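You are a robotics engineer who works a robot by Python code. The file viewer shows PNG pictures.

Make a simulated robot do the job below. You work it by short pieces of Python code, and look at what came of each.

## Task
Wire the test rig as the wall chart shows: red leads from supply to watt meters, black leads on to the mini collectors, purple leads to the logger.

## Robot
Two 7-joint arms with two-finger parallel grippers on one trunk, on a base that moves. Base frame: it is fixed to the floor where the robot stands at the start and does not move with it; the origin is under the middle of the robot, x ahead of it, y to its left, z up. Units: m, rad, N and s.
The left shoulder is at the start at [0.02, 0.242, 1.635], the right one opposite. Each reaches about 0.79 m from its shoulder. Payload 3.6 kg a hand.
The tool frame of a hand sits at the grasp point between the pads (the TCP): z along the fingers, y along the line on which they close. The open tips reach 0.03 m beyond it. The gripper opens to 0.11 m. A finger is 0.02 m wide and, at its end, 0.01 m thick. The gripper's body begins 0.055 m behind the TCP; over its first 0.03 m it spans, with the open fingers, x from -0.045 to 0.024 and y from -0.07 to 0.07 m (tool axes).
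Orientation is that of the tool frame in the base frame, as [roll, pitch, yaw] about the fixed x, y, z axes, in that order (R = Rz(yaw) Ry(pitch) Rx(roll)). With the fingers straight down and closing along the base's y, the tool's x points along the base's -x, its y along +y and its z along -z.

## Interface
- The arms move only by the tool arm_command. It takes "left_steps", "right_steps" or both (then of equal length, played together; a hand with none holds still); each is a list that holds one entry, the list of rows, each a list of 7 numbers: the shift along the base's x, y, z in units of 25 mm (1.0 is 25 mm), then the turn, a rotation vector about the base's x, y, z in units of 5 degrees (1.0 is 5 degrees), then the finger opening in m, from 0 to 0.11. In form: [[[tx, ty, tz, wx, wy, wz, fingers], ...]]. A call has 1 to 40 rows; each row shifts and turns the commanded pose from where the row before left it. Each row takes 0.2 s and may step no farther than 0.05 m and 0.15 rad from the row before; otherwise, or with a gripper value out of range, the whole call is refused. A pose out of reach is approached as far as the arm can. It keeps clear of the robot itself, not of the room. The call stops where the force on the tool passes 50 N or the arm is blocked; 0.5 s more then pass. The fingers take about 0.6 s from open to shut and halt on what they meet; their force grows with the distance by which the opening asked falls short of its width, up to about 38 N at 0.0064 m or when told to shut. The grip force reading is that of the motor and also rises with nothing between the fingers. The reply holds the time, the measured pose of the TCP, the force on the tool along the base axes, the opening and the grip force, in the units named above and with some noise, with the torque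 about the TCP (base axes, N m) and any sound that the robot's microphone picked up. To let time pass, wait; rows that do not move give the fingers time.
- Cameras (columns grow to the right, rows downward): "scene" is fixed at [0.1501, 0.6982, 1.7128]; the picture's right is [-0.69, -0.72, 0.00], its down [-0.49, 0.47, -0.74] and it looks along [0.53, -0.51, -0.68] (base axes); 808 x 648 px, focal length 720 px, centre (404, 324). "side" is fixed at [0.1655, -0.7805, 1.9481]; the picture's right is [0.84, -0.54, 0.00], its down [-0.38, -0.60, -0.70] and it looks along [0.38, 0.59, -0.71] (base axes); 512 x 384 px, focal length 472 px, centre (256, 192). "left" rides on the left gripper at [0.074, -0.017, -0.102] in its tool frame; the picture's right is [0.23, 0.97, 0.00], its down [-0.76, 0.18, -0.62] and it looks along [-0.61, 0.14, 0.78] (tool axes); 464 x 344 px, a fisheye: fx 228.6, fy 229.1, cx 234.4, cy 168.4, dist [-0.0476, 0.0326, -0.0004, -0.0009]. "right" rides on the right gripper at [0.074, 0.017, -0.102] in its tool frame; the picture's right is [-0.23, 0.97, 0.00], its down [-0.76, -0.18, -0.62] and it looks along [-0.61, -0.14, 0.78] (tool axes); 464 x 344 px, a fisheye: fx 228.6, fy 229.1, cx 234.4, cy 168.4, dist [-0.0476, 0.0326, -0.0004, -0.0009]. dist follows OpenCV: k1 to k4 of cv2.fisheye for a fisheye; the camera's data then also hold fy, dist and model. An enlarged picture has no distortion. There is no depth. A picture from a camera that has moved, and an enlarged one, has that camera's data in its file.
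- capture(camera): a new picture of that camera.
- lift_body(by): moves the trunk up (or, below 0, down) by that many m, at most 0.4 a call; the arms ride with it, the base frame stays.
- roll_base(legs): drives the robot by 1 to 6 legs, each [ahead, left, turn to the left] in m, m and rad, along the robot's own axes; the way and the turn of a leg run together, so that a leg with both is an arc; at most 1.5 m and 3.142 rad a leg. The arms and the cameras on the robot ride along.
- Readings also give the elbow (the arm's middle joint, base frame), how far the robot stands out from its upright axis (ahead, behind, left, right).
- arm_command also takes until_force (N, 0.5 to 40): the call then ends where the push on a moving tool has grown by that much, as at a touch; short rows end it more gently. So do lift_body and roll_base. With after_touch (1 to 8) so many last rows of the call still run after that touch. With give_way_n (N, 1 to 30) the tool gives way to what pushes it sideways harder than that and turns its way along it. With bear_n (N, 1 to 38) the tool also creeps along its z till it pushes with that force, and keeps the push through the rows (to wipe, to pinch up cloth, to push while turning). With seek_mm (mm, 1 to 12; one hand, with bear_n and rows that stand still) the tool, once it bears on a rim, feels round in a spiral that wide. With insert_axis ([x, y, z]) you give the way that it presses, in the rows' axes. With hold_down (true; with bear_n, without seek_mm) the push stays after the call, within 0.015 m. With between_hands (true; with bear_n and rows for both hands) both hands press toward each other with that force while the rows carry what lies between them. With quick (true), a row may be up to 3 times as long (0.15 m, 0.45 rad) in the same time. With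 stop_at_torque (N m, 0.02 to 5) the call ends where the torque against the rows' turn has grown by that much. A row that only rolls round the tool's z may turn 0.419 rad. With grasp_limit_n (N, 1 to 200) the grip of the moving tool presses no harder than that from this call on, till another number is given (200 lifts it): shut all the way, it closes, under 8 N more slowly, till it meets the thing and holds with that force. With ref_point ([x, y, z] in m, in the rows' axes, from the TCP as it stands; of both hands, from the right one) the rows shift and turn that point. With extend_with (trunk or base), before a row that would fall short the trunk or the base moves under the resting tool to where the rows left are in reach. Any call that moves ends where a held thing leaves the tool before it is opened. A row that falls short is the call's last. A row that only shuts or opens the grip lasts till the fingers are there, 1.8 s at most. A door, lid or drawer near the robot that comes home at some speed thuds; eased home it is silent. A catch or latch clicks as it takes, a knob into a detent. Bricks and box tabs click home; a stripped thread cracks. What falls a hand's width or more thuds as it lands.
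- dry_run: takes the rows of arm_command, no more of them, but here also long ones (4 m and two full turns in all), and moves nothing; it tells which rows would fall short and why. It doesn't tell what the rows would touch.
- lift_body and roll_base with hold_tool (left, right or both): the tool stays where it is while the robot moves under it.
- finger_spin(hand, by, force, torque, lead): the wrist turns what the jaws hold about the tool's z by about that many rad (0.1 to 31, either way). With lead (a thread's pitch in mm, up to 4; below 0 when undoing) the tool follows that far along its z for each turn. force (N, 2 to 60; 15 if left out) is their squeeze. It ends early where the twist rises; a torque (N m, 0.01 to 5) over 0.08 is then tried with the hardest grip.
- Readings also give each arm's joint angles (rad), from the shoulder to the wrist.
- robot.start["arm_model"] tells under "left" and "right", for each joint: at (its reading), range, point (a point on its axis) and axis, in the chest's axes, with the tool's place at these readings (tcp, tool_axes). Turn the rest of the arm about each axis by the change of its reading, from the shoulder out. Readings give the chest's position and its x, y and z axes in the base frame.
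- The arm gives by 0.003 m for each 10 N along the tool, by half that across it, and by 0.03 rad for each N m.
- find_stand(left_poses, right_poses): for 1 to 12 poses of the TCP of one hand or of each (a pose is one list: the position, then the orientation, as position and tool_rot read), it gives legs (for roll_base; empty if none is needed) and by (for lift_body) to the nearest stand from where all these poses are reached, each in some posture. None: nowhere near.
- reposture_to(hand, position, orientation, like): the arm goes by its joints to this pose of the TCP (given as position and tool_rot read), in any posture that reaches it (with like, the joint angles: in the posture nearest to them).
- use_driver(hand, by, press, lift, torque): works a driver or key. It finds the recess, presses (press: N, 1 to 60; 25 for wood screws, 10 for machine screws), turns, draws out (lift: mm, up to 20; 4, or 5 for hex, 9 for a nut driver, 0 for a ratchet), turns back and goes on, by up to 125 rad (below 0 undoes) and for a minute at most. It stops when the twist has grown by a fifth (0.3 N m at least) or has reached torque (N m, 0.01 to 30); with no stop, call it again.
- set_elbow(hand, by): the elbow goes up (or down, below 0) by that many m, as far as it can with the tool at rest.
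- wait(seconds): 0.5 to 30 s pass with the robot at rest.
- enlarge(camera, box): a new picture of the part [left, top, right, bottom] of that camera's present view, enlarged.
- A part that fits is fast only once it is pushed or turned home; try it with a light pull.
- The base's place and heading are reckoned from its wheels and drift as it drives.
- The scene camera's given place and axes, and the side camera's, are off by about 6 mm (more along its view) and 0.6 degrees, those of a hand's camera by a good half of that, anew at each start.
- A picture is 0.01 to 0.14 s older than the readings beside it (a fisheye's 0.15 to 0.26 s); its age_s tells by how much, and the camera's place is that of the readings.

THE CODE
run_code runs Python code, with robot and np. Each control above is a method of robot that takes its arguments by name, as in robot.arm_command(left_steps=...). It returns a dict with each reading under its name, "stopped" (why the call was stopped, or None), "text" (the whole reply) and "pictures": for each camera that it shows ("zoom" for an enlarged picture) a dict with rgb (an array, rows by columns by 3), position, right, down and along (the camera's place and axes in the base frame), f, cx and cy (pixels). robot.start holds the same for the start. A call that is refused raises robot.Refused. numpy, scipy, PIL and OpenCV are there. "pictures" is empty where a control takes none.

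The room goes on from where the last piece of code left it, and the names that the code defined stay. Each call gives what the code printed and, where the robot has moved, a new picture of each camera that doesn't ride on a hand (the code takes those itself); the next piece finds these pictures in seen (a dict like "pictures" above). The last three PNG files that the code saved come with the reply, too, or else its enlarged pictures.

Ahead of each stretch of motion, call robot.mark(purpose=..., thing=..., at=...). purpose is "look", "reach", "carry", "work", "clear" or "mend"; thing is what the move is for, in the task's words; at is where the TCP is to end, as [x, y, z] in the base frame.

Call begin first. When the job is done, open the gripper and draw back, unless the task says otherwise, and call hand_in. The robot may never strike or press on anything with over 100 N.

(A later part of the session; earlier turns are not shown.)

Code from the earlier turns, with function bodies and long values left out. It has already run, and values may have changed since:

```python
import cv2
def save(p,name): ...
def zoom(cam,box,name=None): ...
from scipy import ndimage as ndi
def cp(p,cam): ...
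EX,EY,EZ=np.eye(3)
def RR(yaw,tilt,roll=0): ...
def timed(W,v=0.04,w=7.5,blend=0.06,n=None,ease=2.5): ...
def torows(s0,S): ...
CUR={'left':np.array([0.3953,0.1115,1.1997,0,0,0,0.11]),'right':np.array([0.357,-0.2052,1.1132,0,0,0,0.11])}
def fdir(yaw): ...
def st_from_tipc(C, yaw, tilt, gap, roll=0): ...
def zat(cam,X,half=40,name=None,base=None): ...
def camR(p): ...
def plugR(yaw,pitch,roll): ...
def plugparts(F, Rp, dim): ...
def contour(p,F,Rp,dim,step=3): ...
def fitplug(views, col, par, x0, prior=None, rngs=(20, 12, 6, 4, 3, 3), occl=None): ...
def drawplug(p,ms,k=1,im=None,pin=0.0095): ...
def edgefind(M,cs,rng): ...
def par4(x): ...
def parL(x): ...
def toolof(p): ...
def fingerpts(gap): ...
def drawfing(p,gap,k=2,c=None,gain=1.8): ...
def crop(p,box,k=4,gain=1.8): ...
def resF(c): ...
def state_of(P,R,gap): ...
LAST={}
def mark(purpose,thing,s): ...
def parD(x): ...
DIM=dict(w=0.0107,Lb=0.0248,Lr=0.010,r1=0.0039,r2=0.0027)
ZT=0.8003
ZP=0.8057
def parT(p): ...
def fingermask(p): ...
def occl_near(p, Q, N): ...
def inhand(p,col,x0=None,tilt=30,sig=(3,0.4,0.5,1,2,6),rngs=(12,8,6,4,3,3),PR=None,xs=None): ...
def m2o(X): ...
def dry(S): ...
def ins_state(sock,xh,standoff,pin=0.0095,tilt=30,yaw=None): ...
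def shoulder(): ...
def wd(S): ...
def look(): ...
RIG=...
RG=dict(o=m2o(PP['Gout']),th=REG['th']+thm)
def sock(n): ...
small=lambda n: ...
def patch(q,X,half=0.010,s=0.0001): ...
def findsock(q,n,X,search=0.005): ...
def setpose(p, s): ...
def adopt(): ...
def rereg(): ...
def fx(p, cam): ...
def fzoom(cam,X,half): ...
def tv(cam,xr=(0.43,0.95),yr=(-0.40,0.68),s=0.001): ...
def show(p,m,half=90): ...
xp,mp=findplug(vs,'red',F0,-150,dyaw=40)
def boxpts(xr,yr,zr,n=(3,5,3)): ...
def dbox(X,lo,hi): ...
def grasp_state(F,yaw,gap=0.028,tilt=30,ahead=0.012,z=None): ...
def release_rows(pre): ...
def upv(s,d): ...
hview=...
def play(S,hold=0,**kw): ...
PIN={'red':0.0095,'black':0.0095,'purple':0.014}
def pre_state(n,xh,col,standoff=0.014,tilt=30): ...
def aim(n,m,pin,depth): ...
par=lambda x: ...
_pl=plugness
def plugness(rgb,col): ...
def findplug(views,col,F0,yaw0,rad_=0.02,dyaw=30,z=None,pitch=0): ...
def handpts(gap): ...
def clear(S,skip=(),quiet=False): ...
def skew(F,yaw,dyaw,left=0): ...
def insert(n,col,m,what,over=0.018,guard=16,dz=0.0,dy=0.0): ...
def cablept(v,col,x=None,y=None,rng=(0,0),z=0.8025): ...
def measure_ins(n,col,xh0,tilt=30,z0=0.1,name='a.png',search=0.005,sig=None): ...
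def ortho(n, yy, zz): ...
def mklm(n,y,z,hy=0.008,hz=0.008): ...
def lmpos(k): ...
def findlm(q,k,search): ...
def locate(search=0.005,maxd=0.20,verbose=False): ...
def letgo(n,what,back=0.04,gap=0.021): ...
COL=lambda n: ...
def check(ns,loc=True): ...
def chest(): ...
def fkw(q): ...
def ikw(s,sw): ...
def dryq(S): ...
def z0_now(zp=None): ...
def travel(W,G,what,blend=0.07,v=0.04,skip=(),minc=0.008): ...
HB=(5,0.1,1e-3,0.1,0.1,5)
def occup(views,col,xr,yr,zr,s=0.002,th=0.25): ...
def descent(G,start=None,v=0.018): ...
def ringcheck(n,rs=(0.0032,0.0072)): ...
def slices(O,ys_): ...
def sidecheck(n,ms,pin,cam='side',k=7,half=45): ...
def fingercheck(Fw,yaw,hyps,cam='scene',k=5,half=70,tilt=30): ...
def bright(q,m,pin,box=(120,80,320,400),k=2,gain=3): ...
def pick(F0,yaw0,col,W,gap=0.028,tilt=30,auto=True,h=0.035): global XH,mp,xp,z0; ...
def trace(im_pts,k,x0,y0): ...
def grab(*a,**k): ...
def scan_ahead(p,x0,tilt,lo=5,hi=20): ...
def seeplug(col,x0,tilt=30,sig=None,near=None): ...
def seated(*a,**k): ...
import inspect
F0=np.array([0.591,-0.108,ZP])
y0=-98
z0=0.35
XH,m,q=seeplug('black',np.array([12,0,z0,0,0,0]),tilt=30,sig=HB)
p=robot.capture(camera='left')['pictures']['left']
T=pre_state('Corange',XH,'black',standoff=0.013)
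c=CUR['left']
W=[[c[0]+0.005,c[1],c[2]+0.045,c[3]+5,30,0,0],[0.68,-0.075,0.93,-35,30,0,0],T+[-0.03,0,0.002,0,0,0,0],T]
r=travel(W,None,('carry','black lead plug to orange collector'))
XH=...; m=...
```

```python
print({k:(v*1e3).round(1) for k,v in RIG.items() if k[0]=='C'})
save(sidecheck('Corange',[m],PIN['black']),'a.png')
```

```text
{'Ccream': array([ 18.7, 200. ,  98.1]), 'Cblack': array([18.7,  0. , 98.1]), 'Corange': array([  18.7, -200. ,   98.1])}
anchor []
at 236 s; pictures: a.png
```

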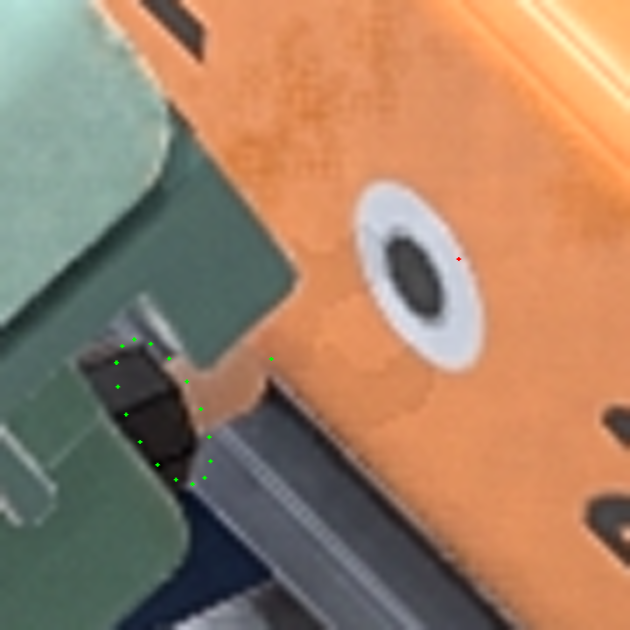

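```python
r=insert('Corange','black',m,'black lead plug into orange collector')
d=seated('Corange','black',XH,sig=HB)
if 'snap' in r['text']:
    letgo('Corange','black lead plug in orange collector',gap=0.021)
    save(check(['Corange']),'c.png')
else: save(LAST['p']['rgb'],'c.png')
```

```text
t=239.2 rows=19 stop=stopped in row 14 (left hand): the force on the tool changed by as much as was asked; the commanded pose now lies on the row's line, as far along as the tool got F=[-5.6, 0.7, -1.1] gap=0.01 grip=38.2 q=[ 0.23 -0.04  0.16  2.01  0.42 -2.12  1.13] off [-19.6  -0.1   0.5   0.1  -0.9   0.2] chest z 1.2968
  >> heard: snap
  >> stops so far: 1, the hardest at 63 N
   resynced
short of home mm [ 1.6 -0.3 -1.1]
rig shift mm/deg [ 1.23 -0.9   1.35  0.18  0.37 -0.02] sd [0.36 0.13 0.12] sockets ['Gdata', 'LA', 'LB', 'LC'] labels 11 res max 2.4
in hand [16.1  -0.15  0.35 -0.4   1.5   0.  ]  scan 16.1
socket - plug front mm [ 0.12 -0.29 -0.37]
t=240.8 rows=6 stop=None F=[0.6, 0.5, -0.9] gap=0.0208 grip=0.1 q=[ 0.25 -0.13  0.18  2.14  0.41 -2.26  1.12] off [ 0.1 -1.2  0.3  0.1  0.8 -0.4] chest z 1.2968
  >> stops so far: 1, the hardest at 63 N
rig shift mm/deg [-0.58 -0.16  3.57  0.36  0.57  0.06] sd [0.47 0.17 0.15] sockets ['Gdata', 'Bdata', 'LA', 'LB', 'LC'] labels 12 res max 2.2
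   Corange out by mm / yaw / pitch / roll [-0.5 -1.7  1.5  0.3] (159, 189, 1.3)
at 241 s; pictures: scene, side, c.png
```

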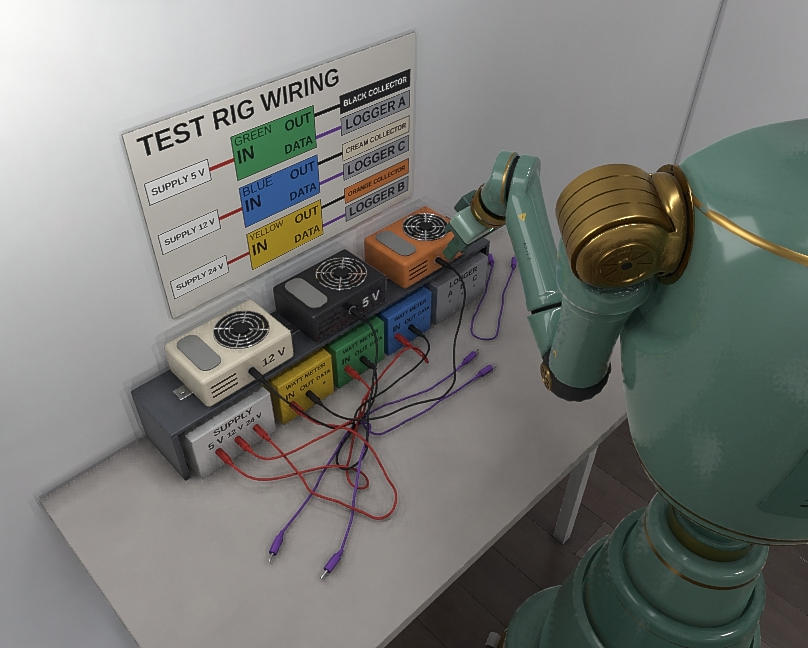

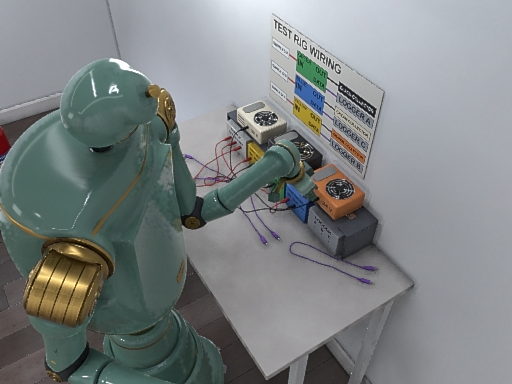

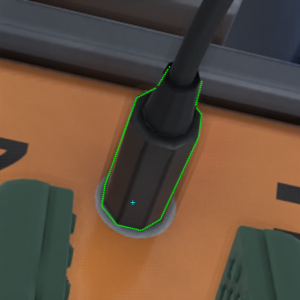

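```python
a=[fzoom('side',np.array([0.695,-0.02,ZP]),43)['rgb'],fzoom('side',np.array([0.87,-0.27,ZP]),43)['rgb']]
save(np.hstack([cv2.resize(x,None,fx=1.5,fy=1.5,interpolation=cv2.INTER_CUBIC) for x in a]),'a.png')
b=[fzoom('scene',np.array([0.70,-0.02,ZP]),67)['rgb'],fzoom('scene',np.array([0.59,0.44,ZP]),67)['rgb']]
save(np.hstack(b),'b.png')
p=robot.capture(camera='left')['pictures']['left']
save(np.hstack([cv2.resize(p['rgb'],(928,688),interpolation=cv2.INTER_CUBIC),cv2.resize(hview(sock('LB'),26)['rgb'],(688,688))]),'c.png')
print(DIM)
```

```text
{'w': 0.0107, 'Lb': 0.0248, 'Lr': 0.01, 'r1': 0.0039, 'r2': 0.0027}
at 241 s; pictures: a.png, b.png, c.png
```

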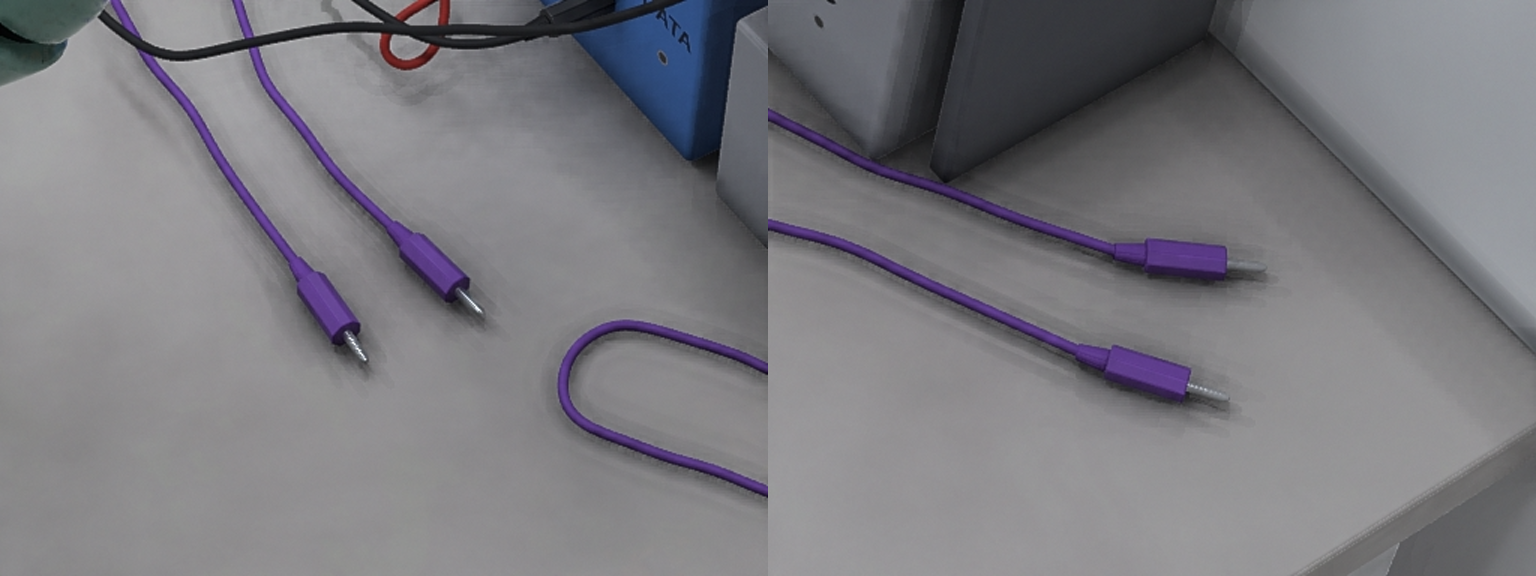

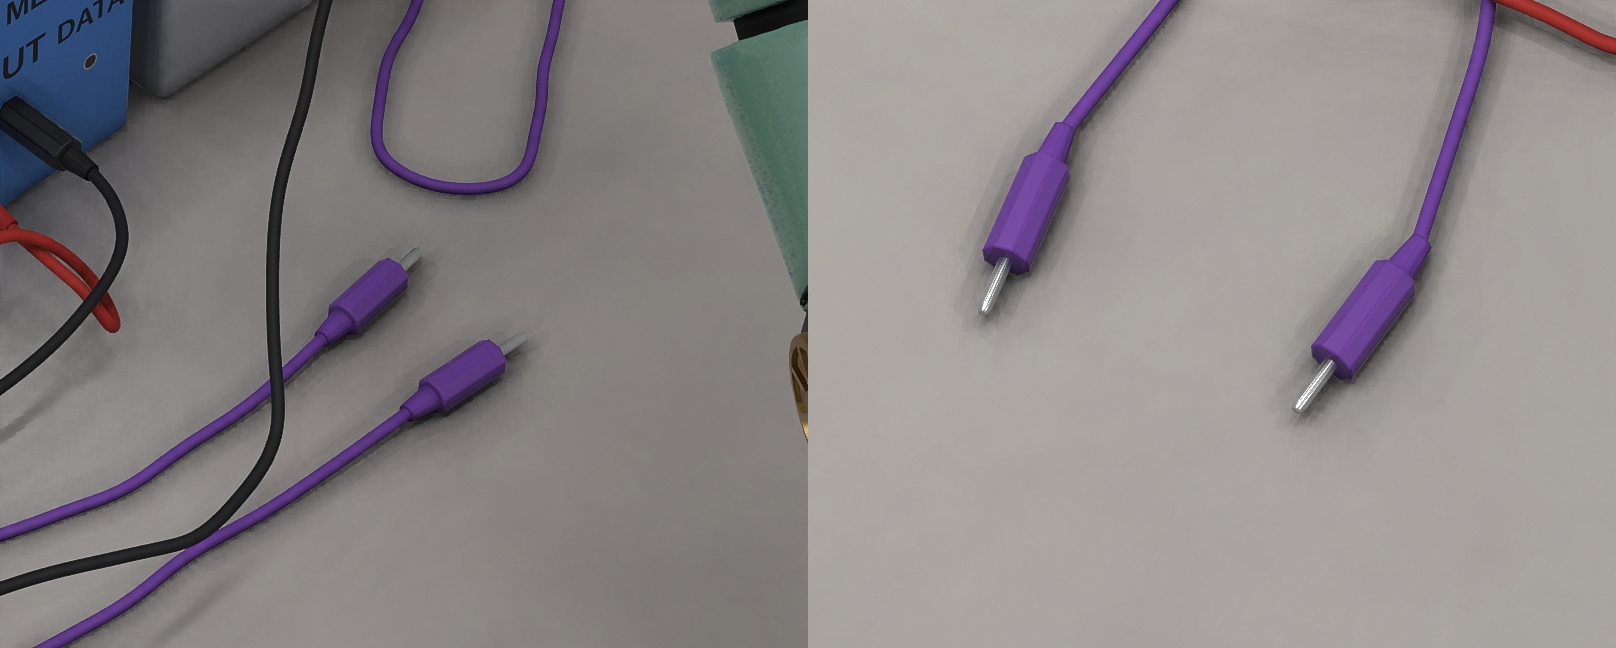

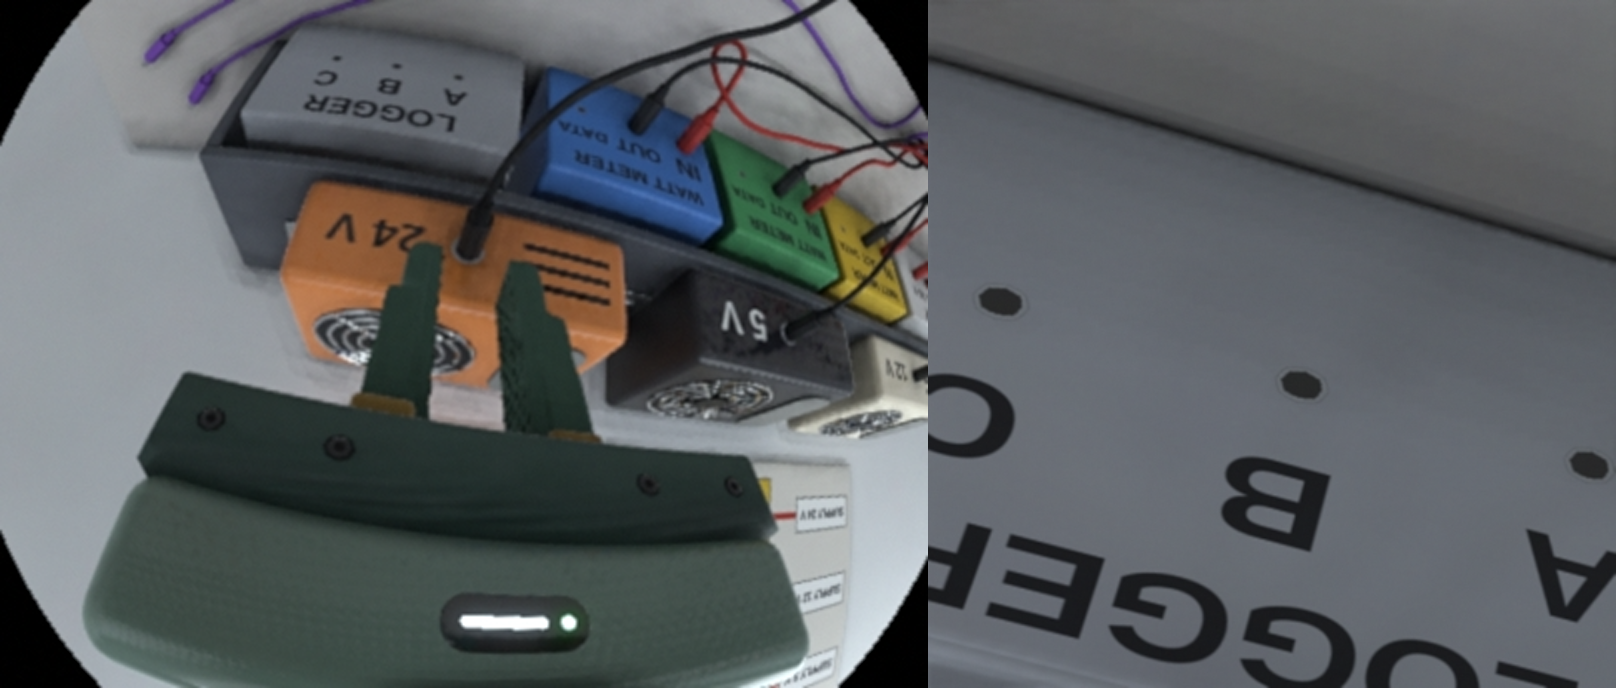

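```python
DIM0=dict(DIM)
res={};ims=[]
for nm,cam,F,yw in [('P1a','scene',(0.635,0.47),120),('P1b','scene',(0.55,0.42),127),('P2a','scene',(0.718,-0.035),-85),('P2b','scene',(0.675,-0.033),-92),('P2a','side',(0.718,-0.035),-85),('P2b','side',(0.675,-0.033),-92)]:
    F=np.r_[F,0.807];v=fzoom(cam,F,67 if cam=='scene' else 43)
    x,mm=findplug([v],'purple',F,yw,rad_=0.025,z=0.807)
    def par(x):
        d={'w':x[3]/1e3,'Lb':x[4]/1e3,'Lr':x[5]/1e3,'r1':x[6]/1e3,'r2':x[7]/1e3}
        return (np.r_[x[:2]/1e3,ZT+d['w']/2],plugR(x[2],0,x[8]),d)
    x0=np.r_[x[:3],12.5,25,10,4,2.7,0]
    x,info,s=fitplug([v],'purple',par,x0,prior=lambda x:(x-x0)/np.array([5,5,5,3,5,3,1,1,2]),rngs=(8,6,4,3,3),occl=occl_near)
    print('   ',nm,cam,x.round(2),info);ims.append(cv2.resize(show(v,par(x),half=110 if cam=='scene' else 70),(440,440),interpolation=cv2.INTER_CUBIC));res[nm,cam]=x
save(np.vstack([np.hstack(ims[:3]),np.hstack(ims[3:])]),'a.png')
```

```text
plug [634.  465.5 122.2   2.7] (103, 108, 0.31) coarse 0.49 [635. 465. 120.]
    P1a scene [6.3473e+02 4.6517e+02 1.2220e+02 1.0890e+01 2.5180e+01 9.9300e+00
 3.8900e+00 2.6400e+00 1.0000e-02] (105, 110, 0.06)
plug [563.2 425.8 105.8   1.1] (109, 114, 0.41) coarse 0.50 [563. 426. 106.]
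    P1b scene [ 5.6381e+02  4.2542e+02  1.0579e+02  1.0910e+01  2.5190e+01  9.9600e+00
  3.8700e+00  2.6600e+00 -1.1000e-01] (108, 113, 0.05)
plug [716.4 -32.1 -83.1 -39.7] (74, 74, 0.13) coarse 0.50 [717. -32. -82.]
    P2a scene [ 7.1722e+02 -3.3100e+01 -8.3060e+01  1.0830e+01  2.5170e+01  1.0050e+01
  3.9400e+00  2.7500e+00 -6.0000e-02] (74, 74, 0.05)
plug [673.1 -28.5 -92.3   1. ] (76, 76, 0.09) coarse 0.50 [673. -29. -92.]
    P2b scene [ 6.7391e+02 -2.9610e+01 -9.2290e+01  1.0790e+01  2.5210e+01  1.0060e+01
  3.8300e+00  2.7600e+00 -1.5000e-01] (79, 79, 0.07)
plug [717.4 -35.3 -81.5 -21.4] (41, 43, 0.23) coarse 0.46 [717. -34. -82.]
    P2a side [ 7.1819e+02 -2.9880e+01 -8.1350e+01  8.9200e+00  2.2250e+01  9.7100e+00
  3.7000e+00  2.4300e+00 -7.0000e-02] (36, 36, 0.26)
plug [ 6.734e+02 -3.210e+01 -9.210e+01  1.000e-01] (36, 38, 0.44) coarse 0.46 [674. -31. -92.]
    P2b side [ 6.7463e+02 -3.1110e+01 -9.1530e+01  9.7500e+00  2.5680e+01  9.8100e+00
  3.8300e+00  2.5300e+00  2.0000e-02] (38, 40, 0.14)
at 241 s; pictures: a.png
```

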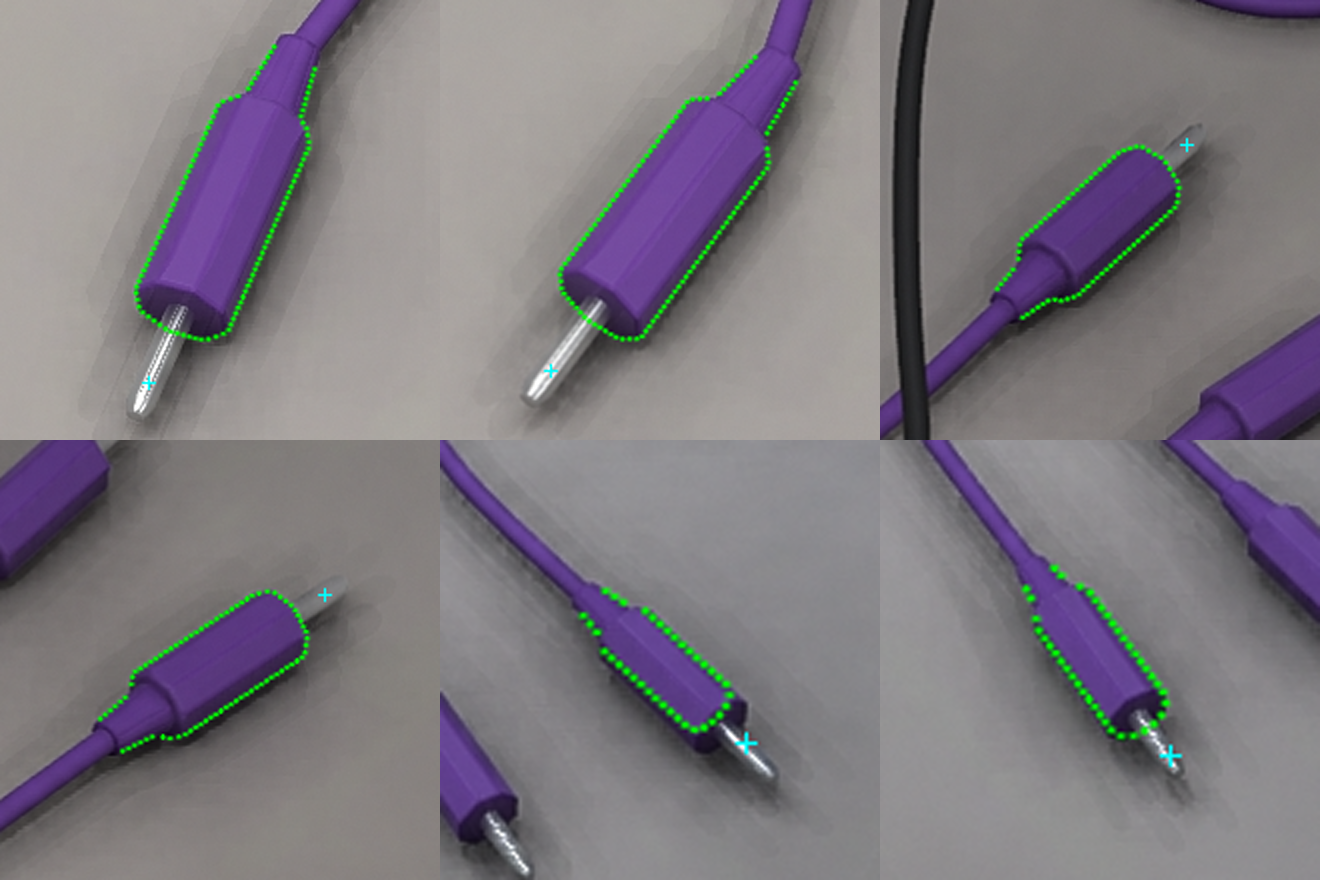

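```python
_pl0=_pl
def _pl(rgb,col):
    if col!='purple': return _pl0(rgb,col)
    f=rgb.astype(float);R_,G_,B_=f[...,0],f[...,1],f[...,2];Y=f.mean(2)
    return ndi.gaussian_filter(np.clip(2*np.minimum(B_-G_,R_-G_)/(0.5*Y+40),-0.1,1.6),0.8)
vs=fx(zoom('scene',[310,240,520,450]),'scene');vd=fx(zoom('side',[215,150,335,240]),'side')
print(vs['rgb'].shape,vd['rgb'].shape)
save(cv2.resize(vs['rgb'],None,fx=1.5,fy=1.5,interpolation=cv2.INTER_CUBIC),'a.png');save(cv2.resize(vd['rgb'],None,fx=2,fy=2,interpolation=cv2.INTER_CUBIC),'b.png')
```

```text
(648, 808, 3) (384, 512, 3)
at 241 s; pictures: a.png, b.png
```

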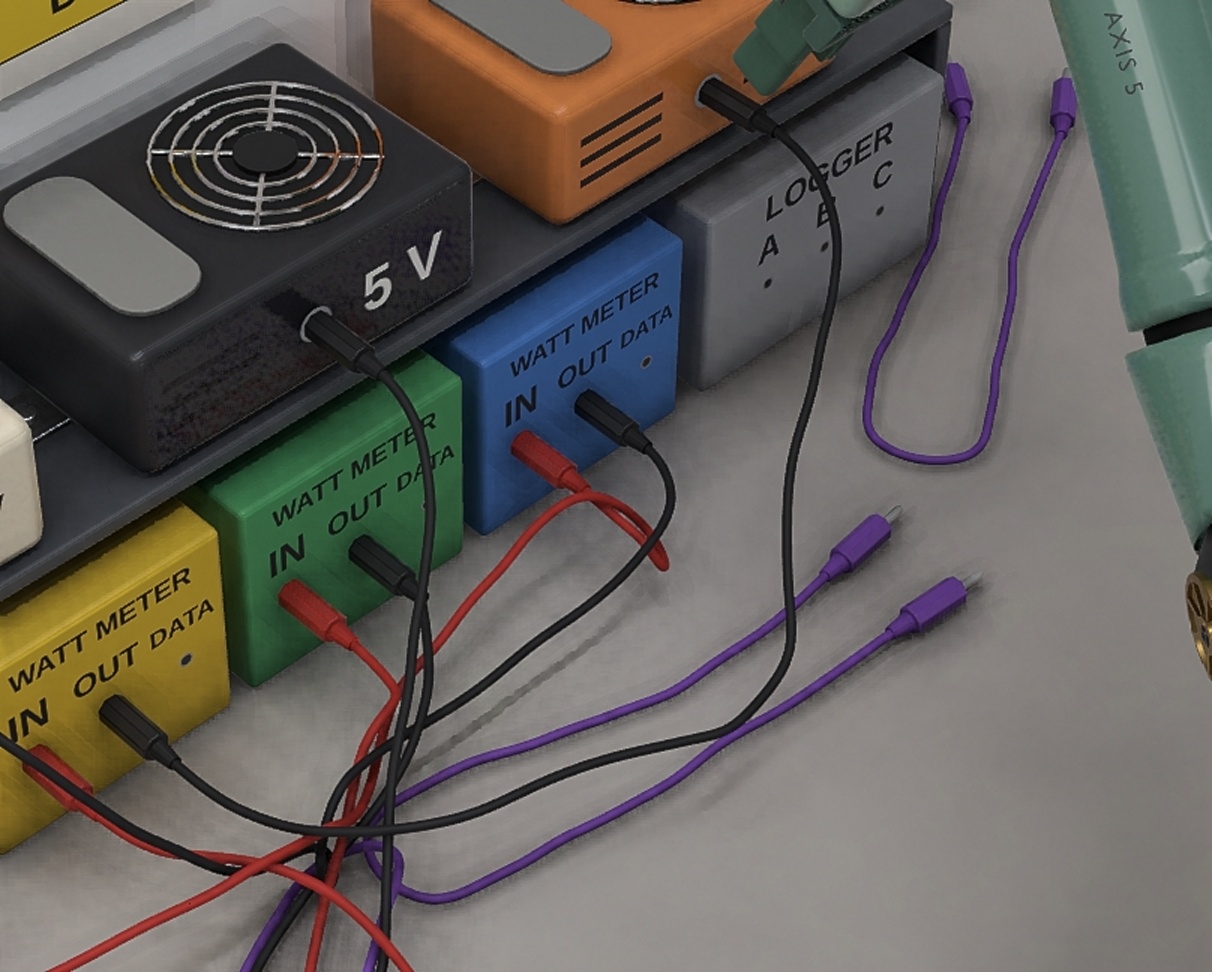

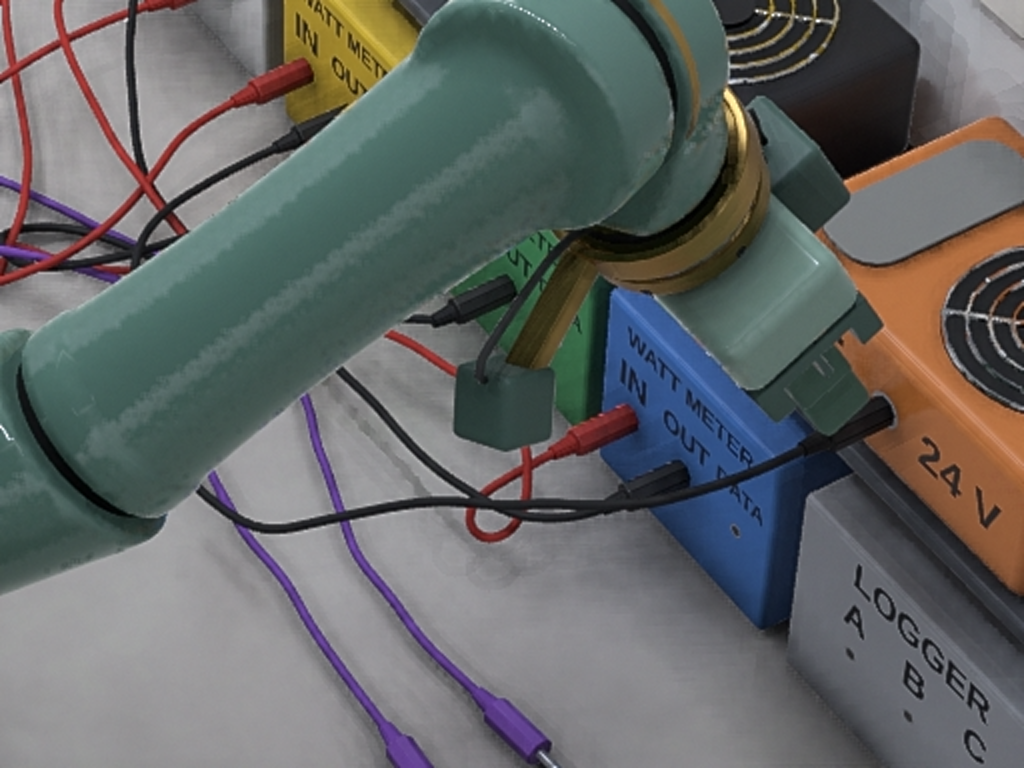

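```python
def dens(P,n=12):
    P=np.array(P,float);t=np.linspace(0,len(P)-1,(len(P)-1)*n+1);return np.c_[np.interp(t,range(len(P)),P[:,0]),np.interp(t,range(len(P)),P[:,1])]
def rdir(p,uv):
    d=p['along']+np.outer((uv[:,0]-p['cx'])/p['f'],p['right'])+np.outer((uv[:,1]-p['cy'])/p.get('fy',p['f']),p['down']);return d/np.linalg.norm(d,axis=1)[:,None]
def tri_poly(pa,A,pb,B):
    da=rdir(pa,np.array(A,float));db=rdir(pb,dens(B));out=[];w=pb['position']-pa['position']
    for a in da:
        n=np.cross(a,db);n/=np.linalg.norm(n,axis=1)[:,None];d=n@w;cs=[i for i in range(len(d)-1) if d[i]*d[i+1]<=0] or [np.argmin(np.abs(d))];o=[]
        for i in cs:
            t=np.linalg.lstsq(np.c_[a,-db[i]],w,rcond=None)[0];o.append(np.r_[pa['position']+t[0]*a,d[i]].round(3))
        out.append(o)
    return out
Ks=np.array([(780,132),(812,165),(832,210),(837,260),(830,310),(817,370),(800,430),(790,490),(787,550),(790,610),(790,650),(775,685),(750,715),(720,738),(660,748),(600,762),(540,785),(480,810),(420,827),(360,832),(300,828),(240,808),(190,778)])/1.5
Kd=np.array([(805,447),(770,466),(720,484),(670,497),(610,506),(550,507),(490,503),(440,503),(390,510),(340,517),(300,524),(265,527),(235,517),(205,492)])/2
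for o in tri_poly(vd,Kd,vs,Ks): print([x.tolist() for x in o])
print('K1')
K1s=np.array([(648,448),(668,480),(668,520),(640,560),(600,595),(550,632),(500,672),(450,708),(400,735),(355,770)])/1.5
K1d=np.array([(620,495),(590,512),(550,518),(510,511),(470,492),(430,462),(390,422),(345,375)])/2
for o in tri_poly(vd,K1d,vs,K1s): print([x.tolist() for x in o])
hv=cp(setpose(LAST['p'],CUR['left']),'left')
O=occup([vs,vd,fx(robot.capture(camera='side')['pictures']['side'],'side')],'red',(0.70,0.80),(0.0,0.16),(0.80,0.87))
slices(O,np.arange(0.02,0.16,0.02))
save(vs['rgb'],'a.png')
```

```text
[[0.807, -0.056, 0.939, 0.002]]
[[0.793, -0.054, 0.935, -0.0]]
[[0.776, -0.05, 0.931, -0.001]]
[[0.761, -0.041, 0.925, -0.0]]
[[0.746, -0.027, 0.915, -0.001], [0.892, 0.166, 0.65, 0.001]]
[[0.733, -0.009, 0.905, -0.001], [0.861, 0.167, 0.666, 0.0]]
[[0.721, 0.01, 0.895, -0.001], [0.829, 0.167, 0.687, 0.001]]
[[0.711, 0.027, 0.885, -0.001], [0.801, 0.163, 0.706, 0.001]]
[[0.699, 0.041, 0.875, -0.001], [0.769, 0.151, 0.731, 0.001]]
[[0.686, 0.055, 0.866, -0.001], [0.731, 0.129, 0.769, 0.001]]
[[0.675, 0.065, 0.858, -0.0], [0.704, 0.114, 0.794, 0.0]]
[[0.666, 0.074, 0.853, -0.0], [0.684, 0.106, 0.811, 0.0]]
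[[0.66, 0.086, 0.85, -0.0], [0.671, 0.106, 0.825, 0.001]]
[[0.654, 0.097, 0.858, -0.0], [0.662, 0.112, 0.838, 0.0]]
K1
[[0.793, 0.029, 0.842, 0.008]]
[[0.78, 0.03, 0.838, -0.0]]
[[0.766, 0.036, 0.838, -0.0]]
[[0.755, 0.046, 0.838, -0.001], [0.809, 0.123, 0.734, 0.0]]
[[0.748, 0.062, 0.837, -0.0], [0.773, 0.099, 0.788, 0.0]]
[[0.742, 0.081, 0.839, -0.0], [0.747, 0.089, 0.829, 0.0]]
[[0.727, 0.086, 0.865, -0.0], [0.742, 0.11, 0.836, 0.0]]
[[0.713, 0.096, 0.889, -0.0], [0.743, 0.145, 0.829, 0.0]]
0.06 [[0.778, 0.839]]
0.08 [[0.797, 0.816]]
0.1 [[0.799, 0.8], [0.761, 0.866]]
0.12 [[0.767, 0.849]]
0.14 [[0.771, 0.835]]
at 241 s; pictures: a.png
```

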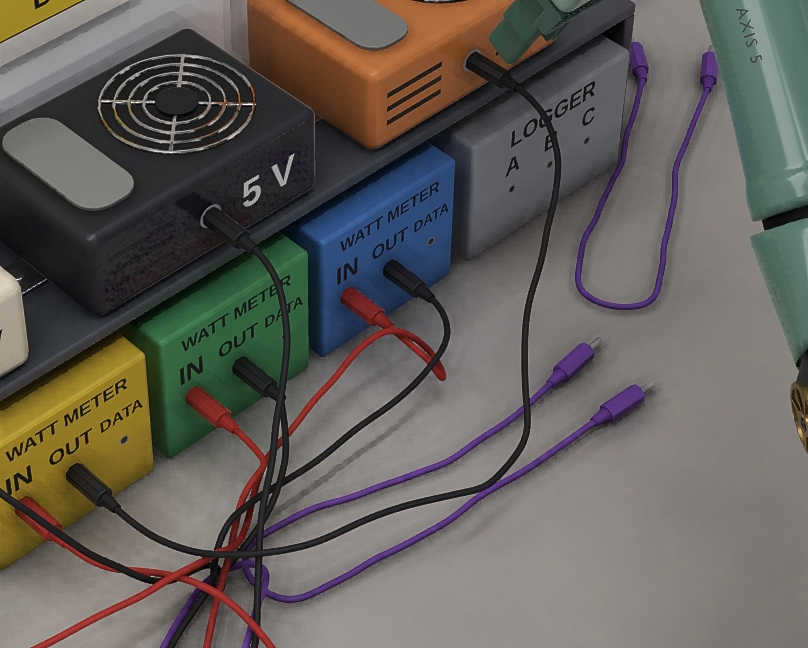

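```python
v1=fx(zoom('scene',[292,385,427,493]),'scene');save(cv2.resize(np.clip(v1['rgb']*1.25,0,255).astype(np.uint8),None,fx=1.6,fy=1.6,interpolation=cv2.INTER_CUBIC),'a.png')
save(tv('scene',xr=(0.44,0.86),yr=(-0.16,0.54),s=0.0005),'b.png')
v2=fx(zoom('side',[175,140,265,208]),'side');save(cv2.resize(np.clip(v2['rgb']*1.25,0,255).astype(np.uint8),None,fx=2,fy=2,interpolation=cv2.INTER_CUBIC),'c.png')
```

```text
at 241 s; pictures: a.png, b.png, c.png
```

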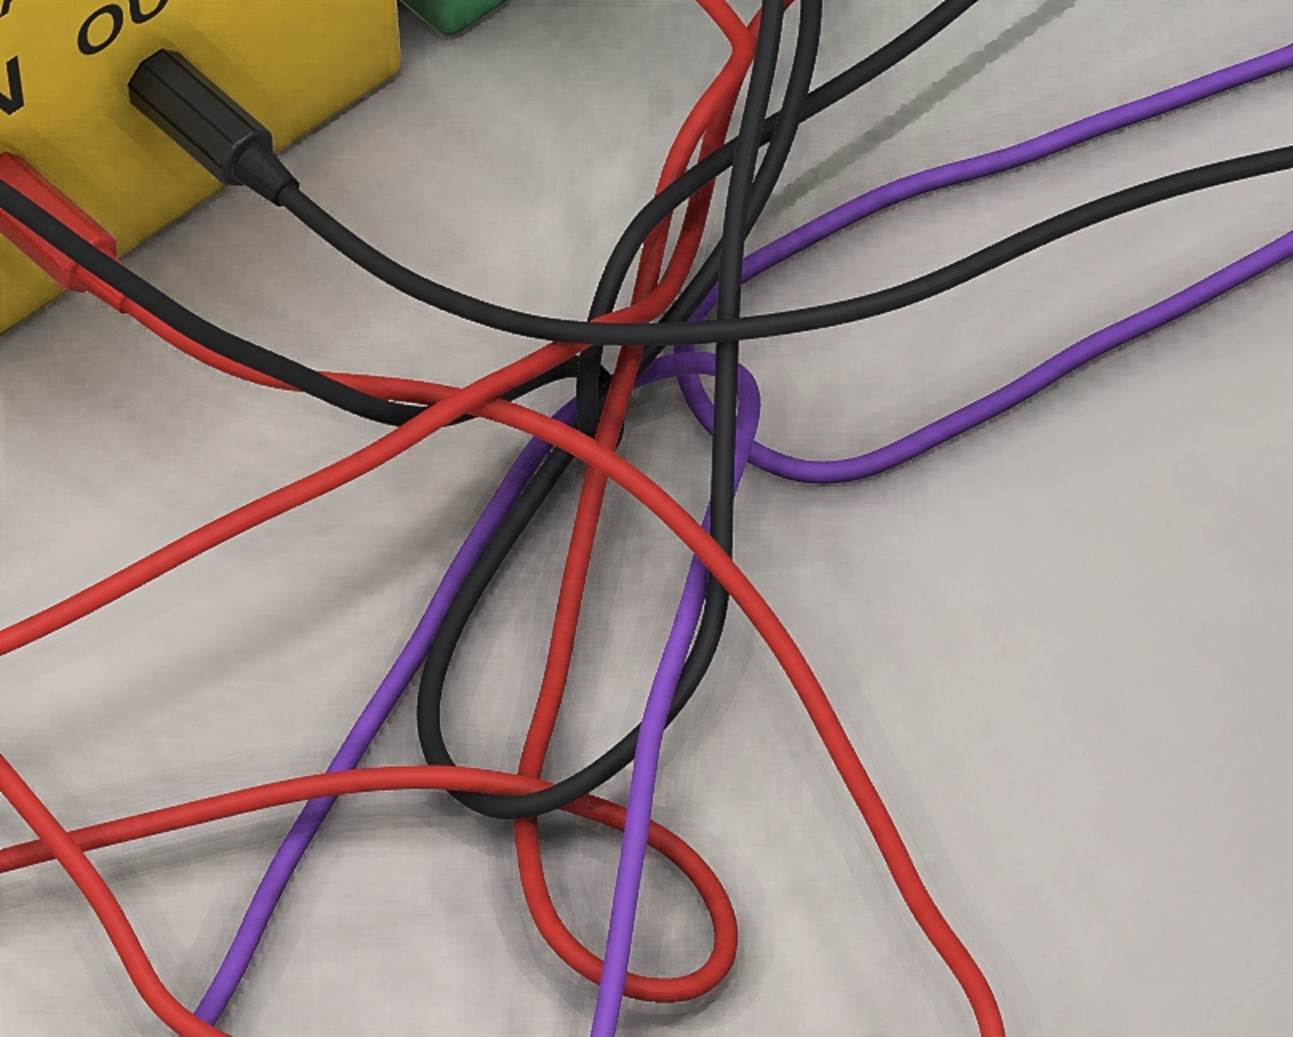

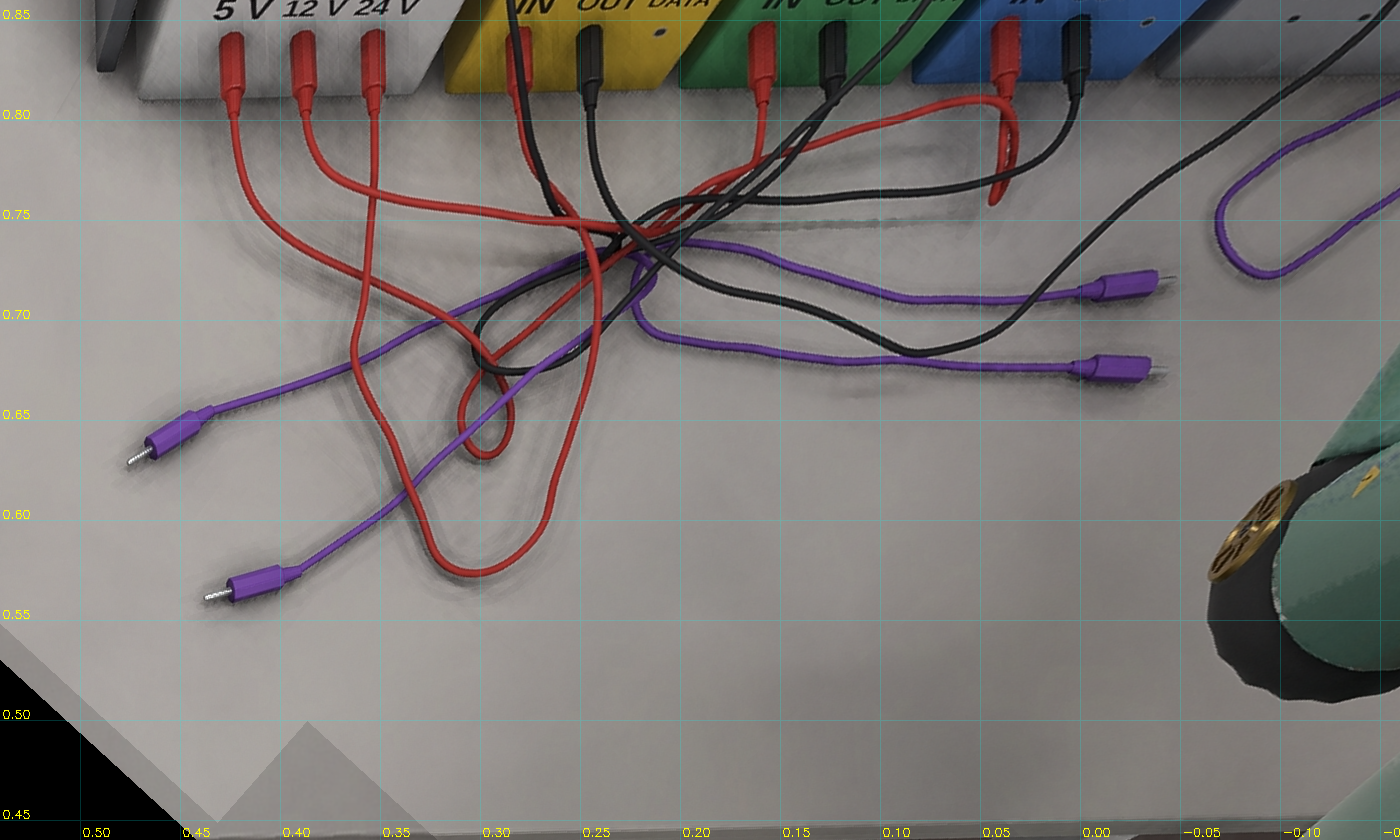

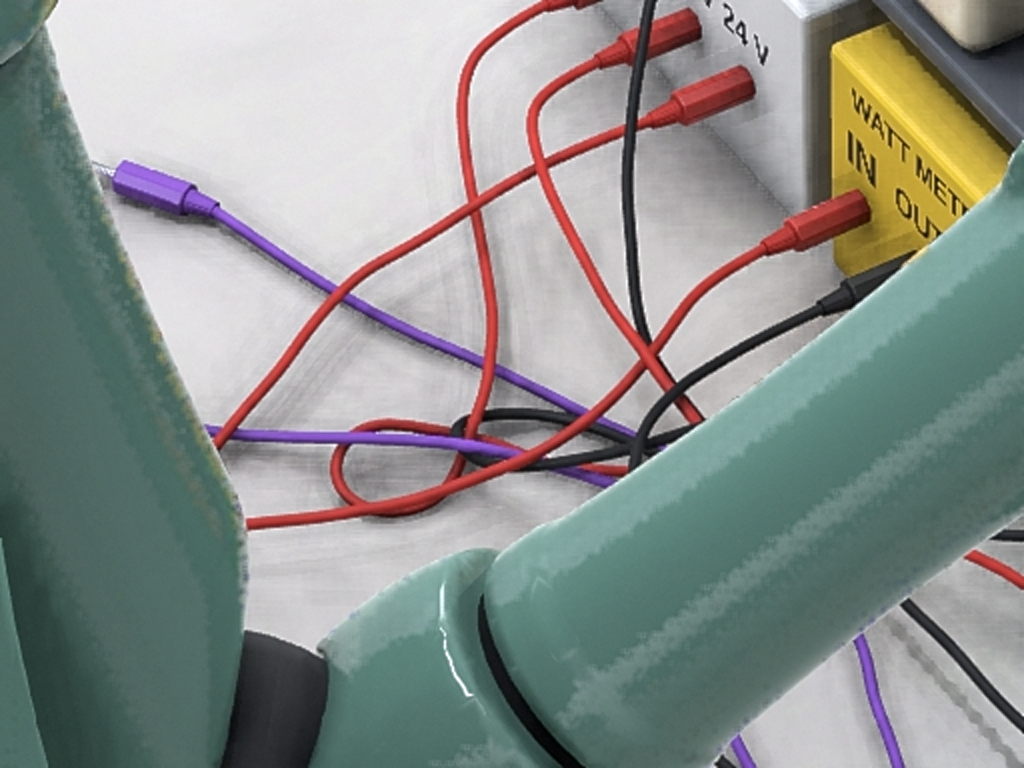

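```python
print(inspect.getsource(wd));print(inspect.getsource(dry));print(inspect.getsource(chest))
print([ (j['range']) for j in robot.start['arm_model']['left']['joints']] if 'joints' in robot.start['arm_model']['left'] else robot.start['arm_model']['left'].keys())
Fb=np.array([0.5638,0.4254,ZP]);Fa=np.array([0.6347,0.4652,ZP])
Gb=grasp_state(Fb,105.8);Ga=grasp_state(Fa,122.2)
print(Gb.round(3),Ga.round(3),wd(np.array([Gb,Ga])))
for C,yw in [((0.52,0.36,0.82),100),((0.50,0.29,0.82),100),((0.50,0.24,0.82),100),((0.50,0.24,0.82),70),((0.55,0.22,0.87),60),((0.65,0.225,0.9),30),((0.46,0.23,0.82),90),((0.46,0.23,0.82),45),((0.5,0.1,0.83),30),((0.55,0.02,0.85),0),((0.65,-0.08,0.86),0)]:
    s=st_from_tipc(C,yw,30,0);print(C,yw,wd(np.array([s])).round(3))
print(LAST['r']['text'])
save(v1['rgb'],'a.png')
```

```text
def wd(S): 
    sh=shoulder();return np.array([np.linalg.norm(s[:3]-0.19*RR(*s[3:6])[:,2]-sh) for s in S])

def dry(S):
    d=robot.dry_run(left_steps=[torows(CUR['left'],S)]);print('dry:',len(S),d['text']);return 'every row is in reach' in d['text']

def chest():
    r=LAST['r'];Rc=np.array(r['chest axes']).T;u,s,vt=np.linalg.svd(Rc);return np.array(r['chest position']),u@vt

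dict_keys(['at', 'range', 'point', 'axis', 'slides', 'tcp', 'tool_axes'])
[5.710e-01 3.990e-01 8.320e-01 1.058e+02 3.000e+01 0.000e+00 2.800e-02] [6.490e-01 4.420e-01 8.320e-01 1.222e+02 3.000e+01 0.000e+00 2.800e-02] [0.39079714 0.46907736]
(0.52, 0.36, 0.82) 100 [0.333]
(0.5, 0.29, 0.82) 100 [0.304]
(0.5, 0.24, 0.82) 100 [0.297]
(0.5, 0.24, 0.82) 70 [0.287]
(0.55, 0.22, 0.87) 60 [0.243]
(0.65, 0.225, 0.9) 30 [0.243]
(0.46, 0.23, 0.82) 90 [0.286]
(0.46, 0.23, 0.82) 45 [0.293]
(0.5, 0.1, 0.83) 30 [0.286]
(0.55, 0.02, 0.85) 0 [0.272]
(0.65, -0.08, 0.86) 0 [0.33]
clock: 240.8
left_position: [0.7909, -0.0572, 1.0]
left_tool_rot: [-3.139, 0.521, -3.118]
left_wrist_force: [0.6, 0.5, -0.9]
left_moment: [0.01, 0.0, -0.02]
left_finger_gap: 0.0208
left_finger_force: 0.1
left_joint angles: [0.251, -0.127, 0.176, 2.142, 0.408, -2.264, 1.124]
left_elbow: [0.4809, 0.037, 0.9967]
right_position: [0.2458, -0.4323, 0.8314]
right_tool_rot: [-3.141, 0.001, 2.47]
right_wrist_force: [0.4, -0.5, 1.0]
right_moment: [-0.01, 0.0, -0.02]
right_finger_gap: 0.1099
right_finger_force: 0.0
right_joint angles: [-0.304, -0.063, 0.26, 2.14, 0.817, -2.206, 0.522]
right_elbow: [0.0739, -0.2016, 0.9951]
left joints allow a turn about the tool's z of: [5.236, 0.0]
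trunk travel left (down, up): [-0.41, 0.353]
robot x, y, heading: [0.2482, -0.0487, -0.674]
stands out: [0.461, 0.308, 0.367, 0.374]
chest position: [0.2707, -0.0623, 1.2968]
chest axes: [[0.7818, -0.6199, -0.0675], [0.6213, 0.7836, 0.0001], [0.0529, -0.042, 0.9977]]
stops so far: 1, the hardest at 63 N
at 241 s; pictures: a.png
```

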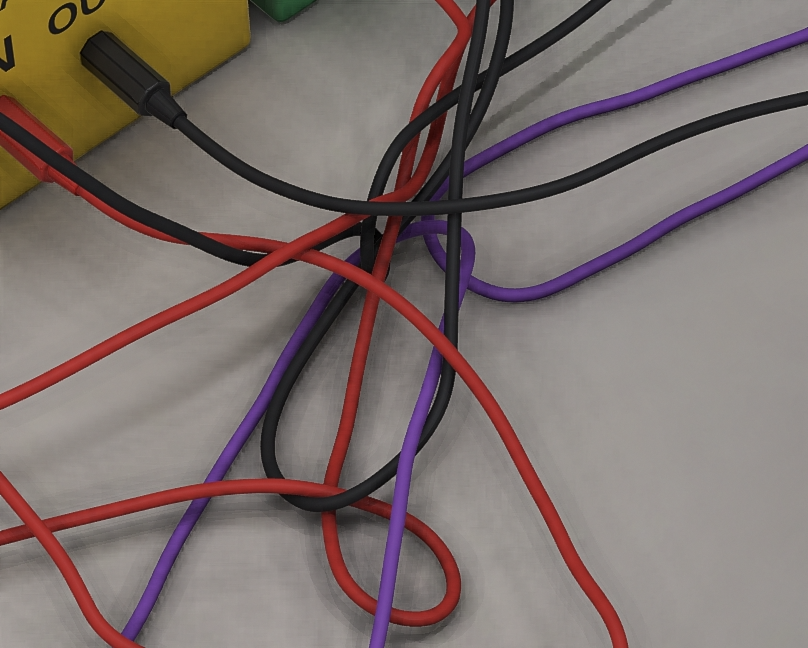

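```python
print(np.round(robot.start['arm_model']['left']['range'],2).tolist())
tc=lambda C,yw,gap=0,roll=0,tilt=30:st_from_tipc(C,yw,tilt,gap,roll)
PGb=Gb+[0,0,0.035,0,0,0,0]
Wr=[np.array(w,float) for w in [[0.755,0.13,1.0,40,30,0,0.028],[0.66,0.34,0.945,85,30,0,0.028],PGb]]
S1=timed([CUR['left']]+Wr,blend=0.08);clear(S1);print(len(S1));dry(np.r_[S1,[Gb]])
def pre_state(n,xh,col,standoff=0.014,tilt=30,roll=0):
    th=np.degrees(RG['th']);Rb=RR(th,tilt,roll)@RR(0,tilt).T;tip=np.r_[xh[0],0,xh[2]]/1e3+EX*PIN[col]
    return st_from_tipc(sock(n)-standoff*fdir(th)-Rb@tip,th,tilt,0,roll)
T=pre_state('Ydata',[14,0,0.35],'purple',0.011,roll=-12);print(T.round(3),RR(*T[3:6])[:,2].round(2))
Wc=[tc((0.53,0.37,0.82),105),tc((0.50,0.29,0.82),105),tc((0.52,0.22,0.83),100),tc((0.63,0.22,0.885),75),tc((0.73,0.229,0.90),22),T+[-0.012,0,0.035,0,0,0,0],T]
S2=timed([Gb*[1,1,1,1,1,1,0]]+Wc,blend=0.05);clear(S2);print(len(S2))
dry(np.r_[S1[2::2],[Gb],S2[::1]][:40])
save(v1['rgb'],'a.png')
```

```text
[[-1.15, 2.97], [-0.4, 2.57], [-2.57, 2.57], [0.03, 2.51], [-2.86, 2.86], [-2.86, 2.86], [-3.0, 3.0]]
clear {'table': (0.0355, 'finger', 16), 'rig': (0.0312, 'finger', 0), 'wall': (0.1687, 'finger', 0), 'plug': (0.0279, 'finger', 0)} wrist dist 0.277..0.365
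17
dry: 18 every row is in reach
[  0.762   0.233   0.864   1.189  30.    -12.      0.   ] [ 0.5  -0.17 -0.85]
clear {'table': (0.0024, 'finger', 0), 'rig': (0.0303, 'finger', 21), 'wall': (0.1903, 'finger', 21), 'plug': (0.0119, 'finger', 21)} wrist dist 0.274..0.386
22
dry: 31 every row is in reach
at 241 s; pictures: scene, side, a.png
```

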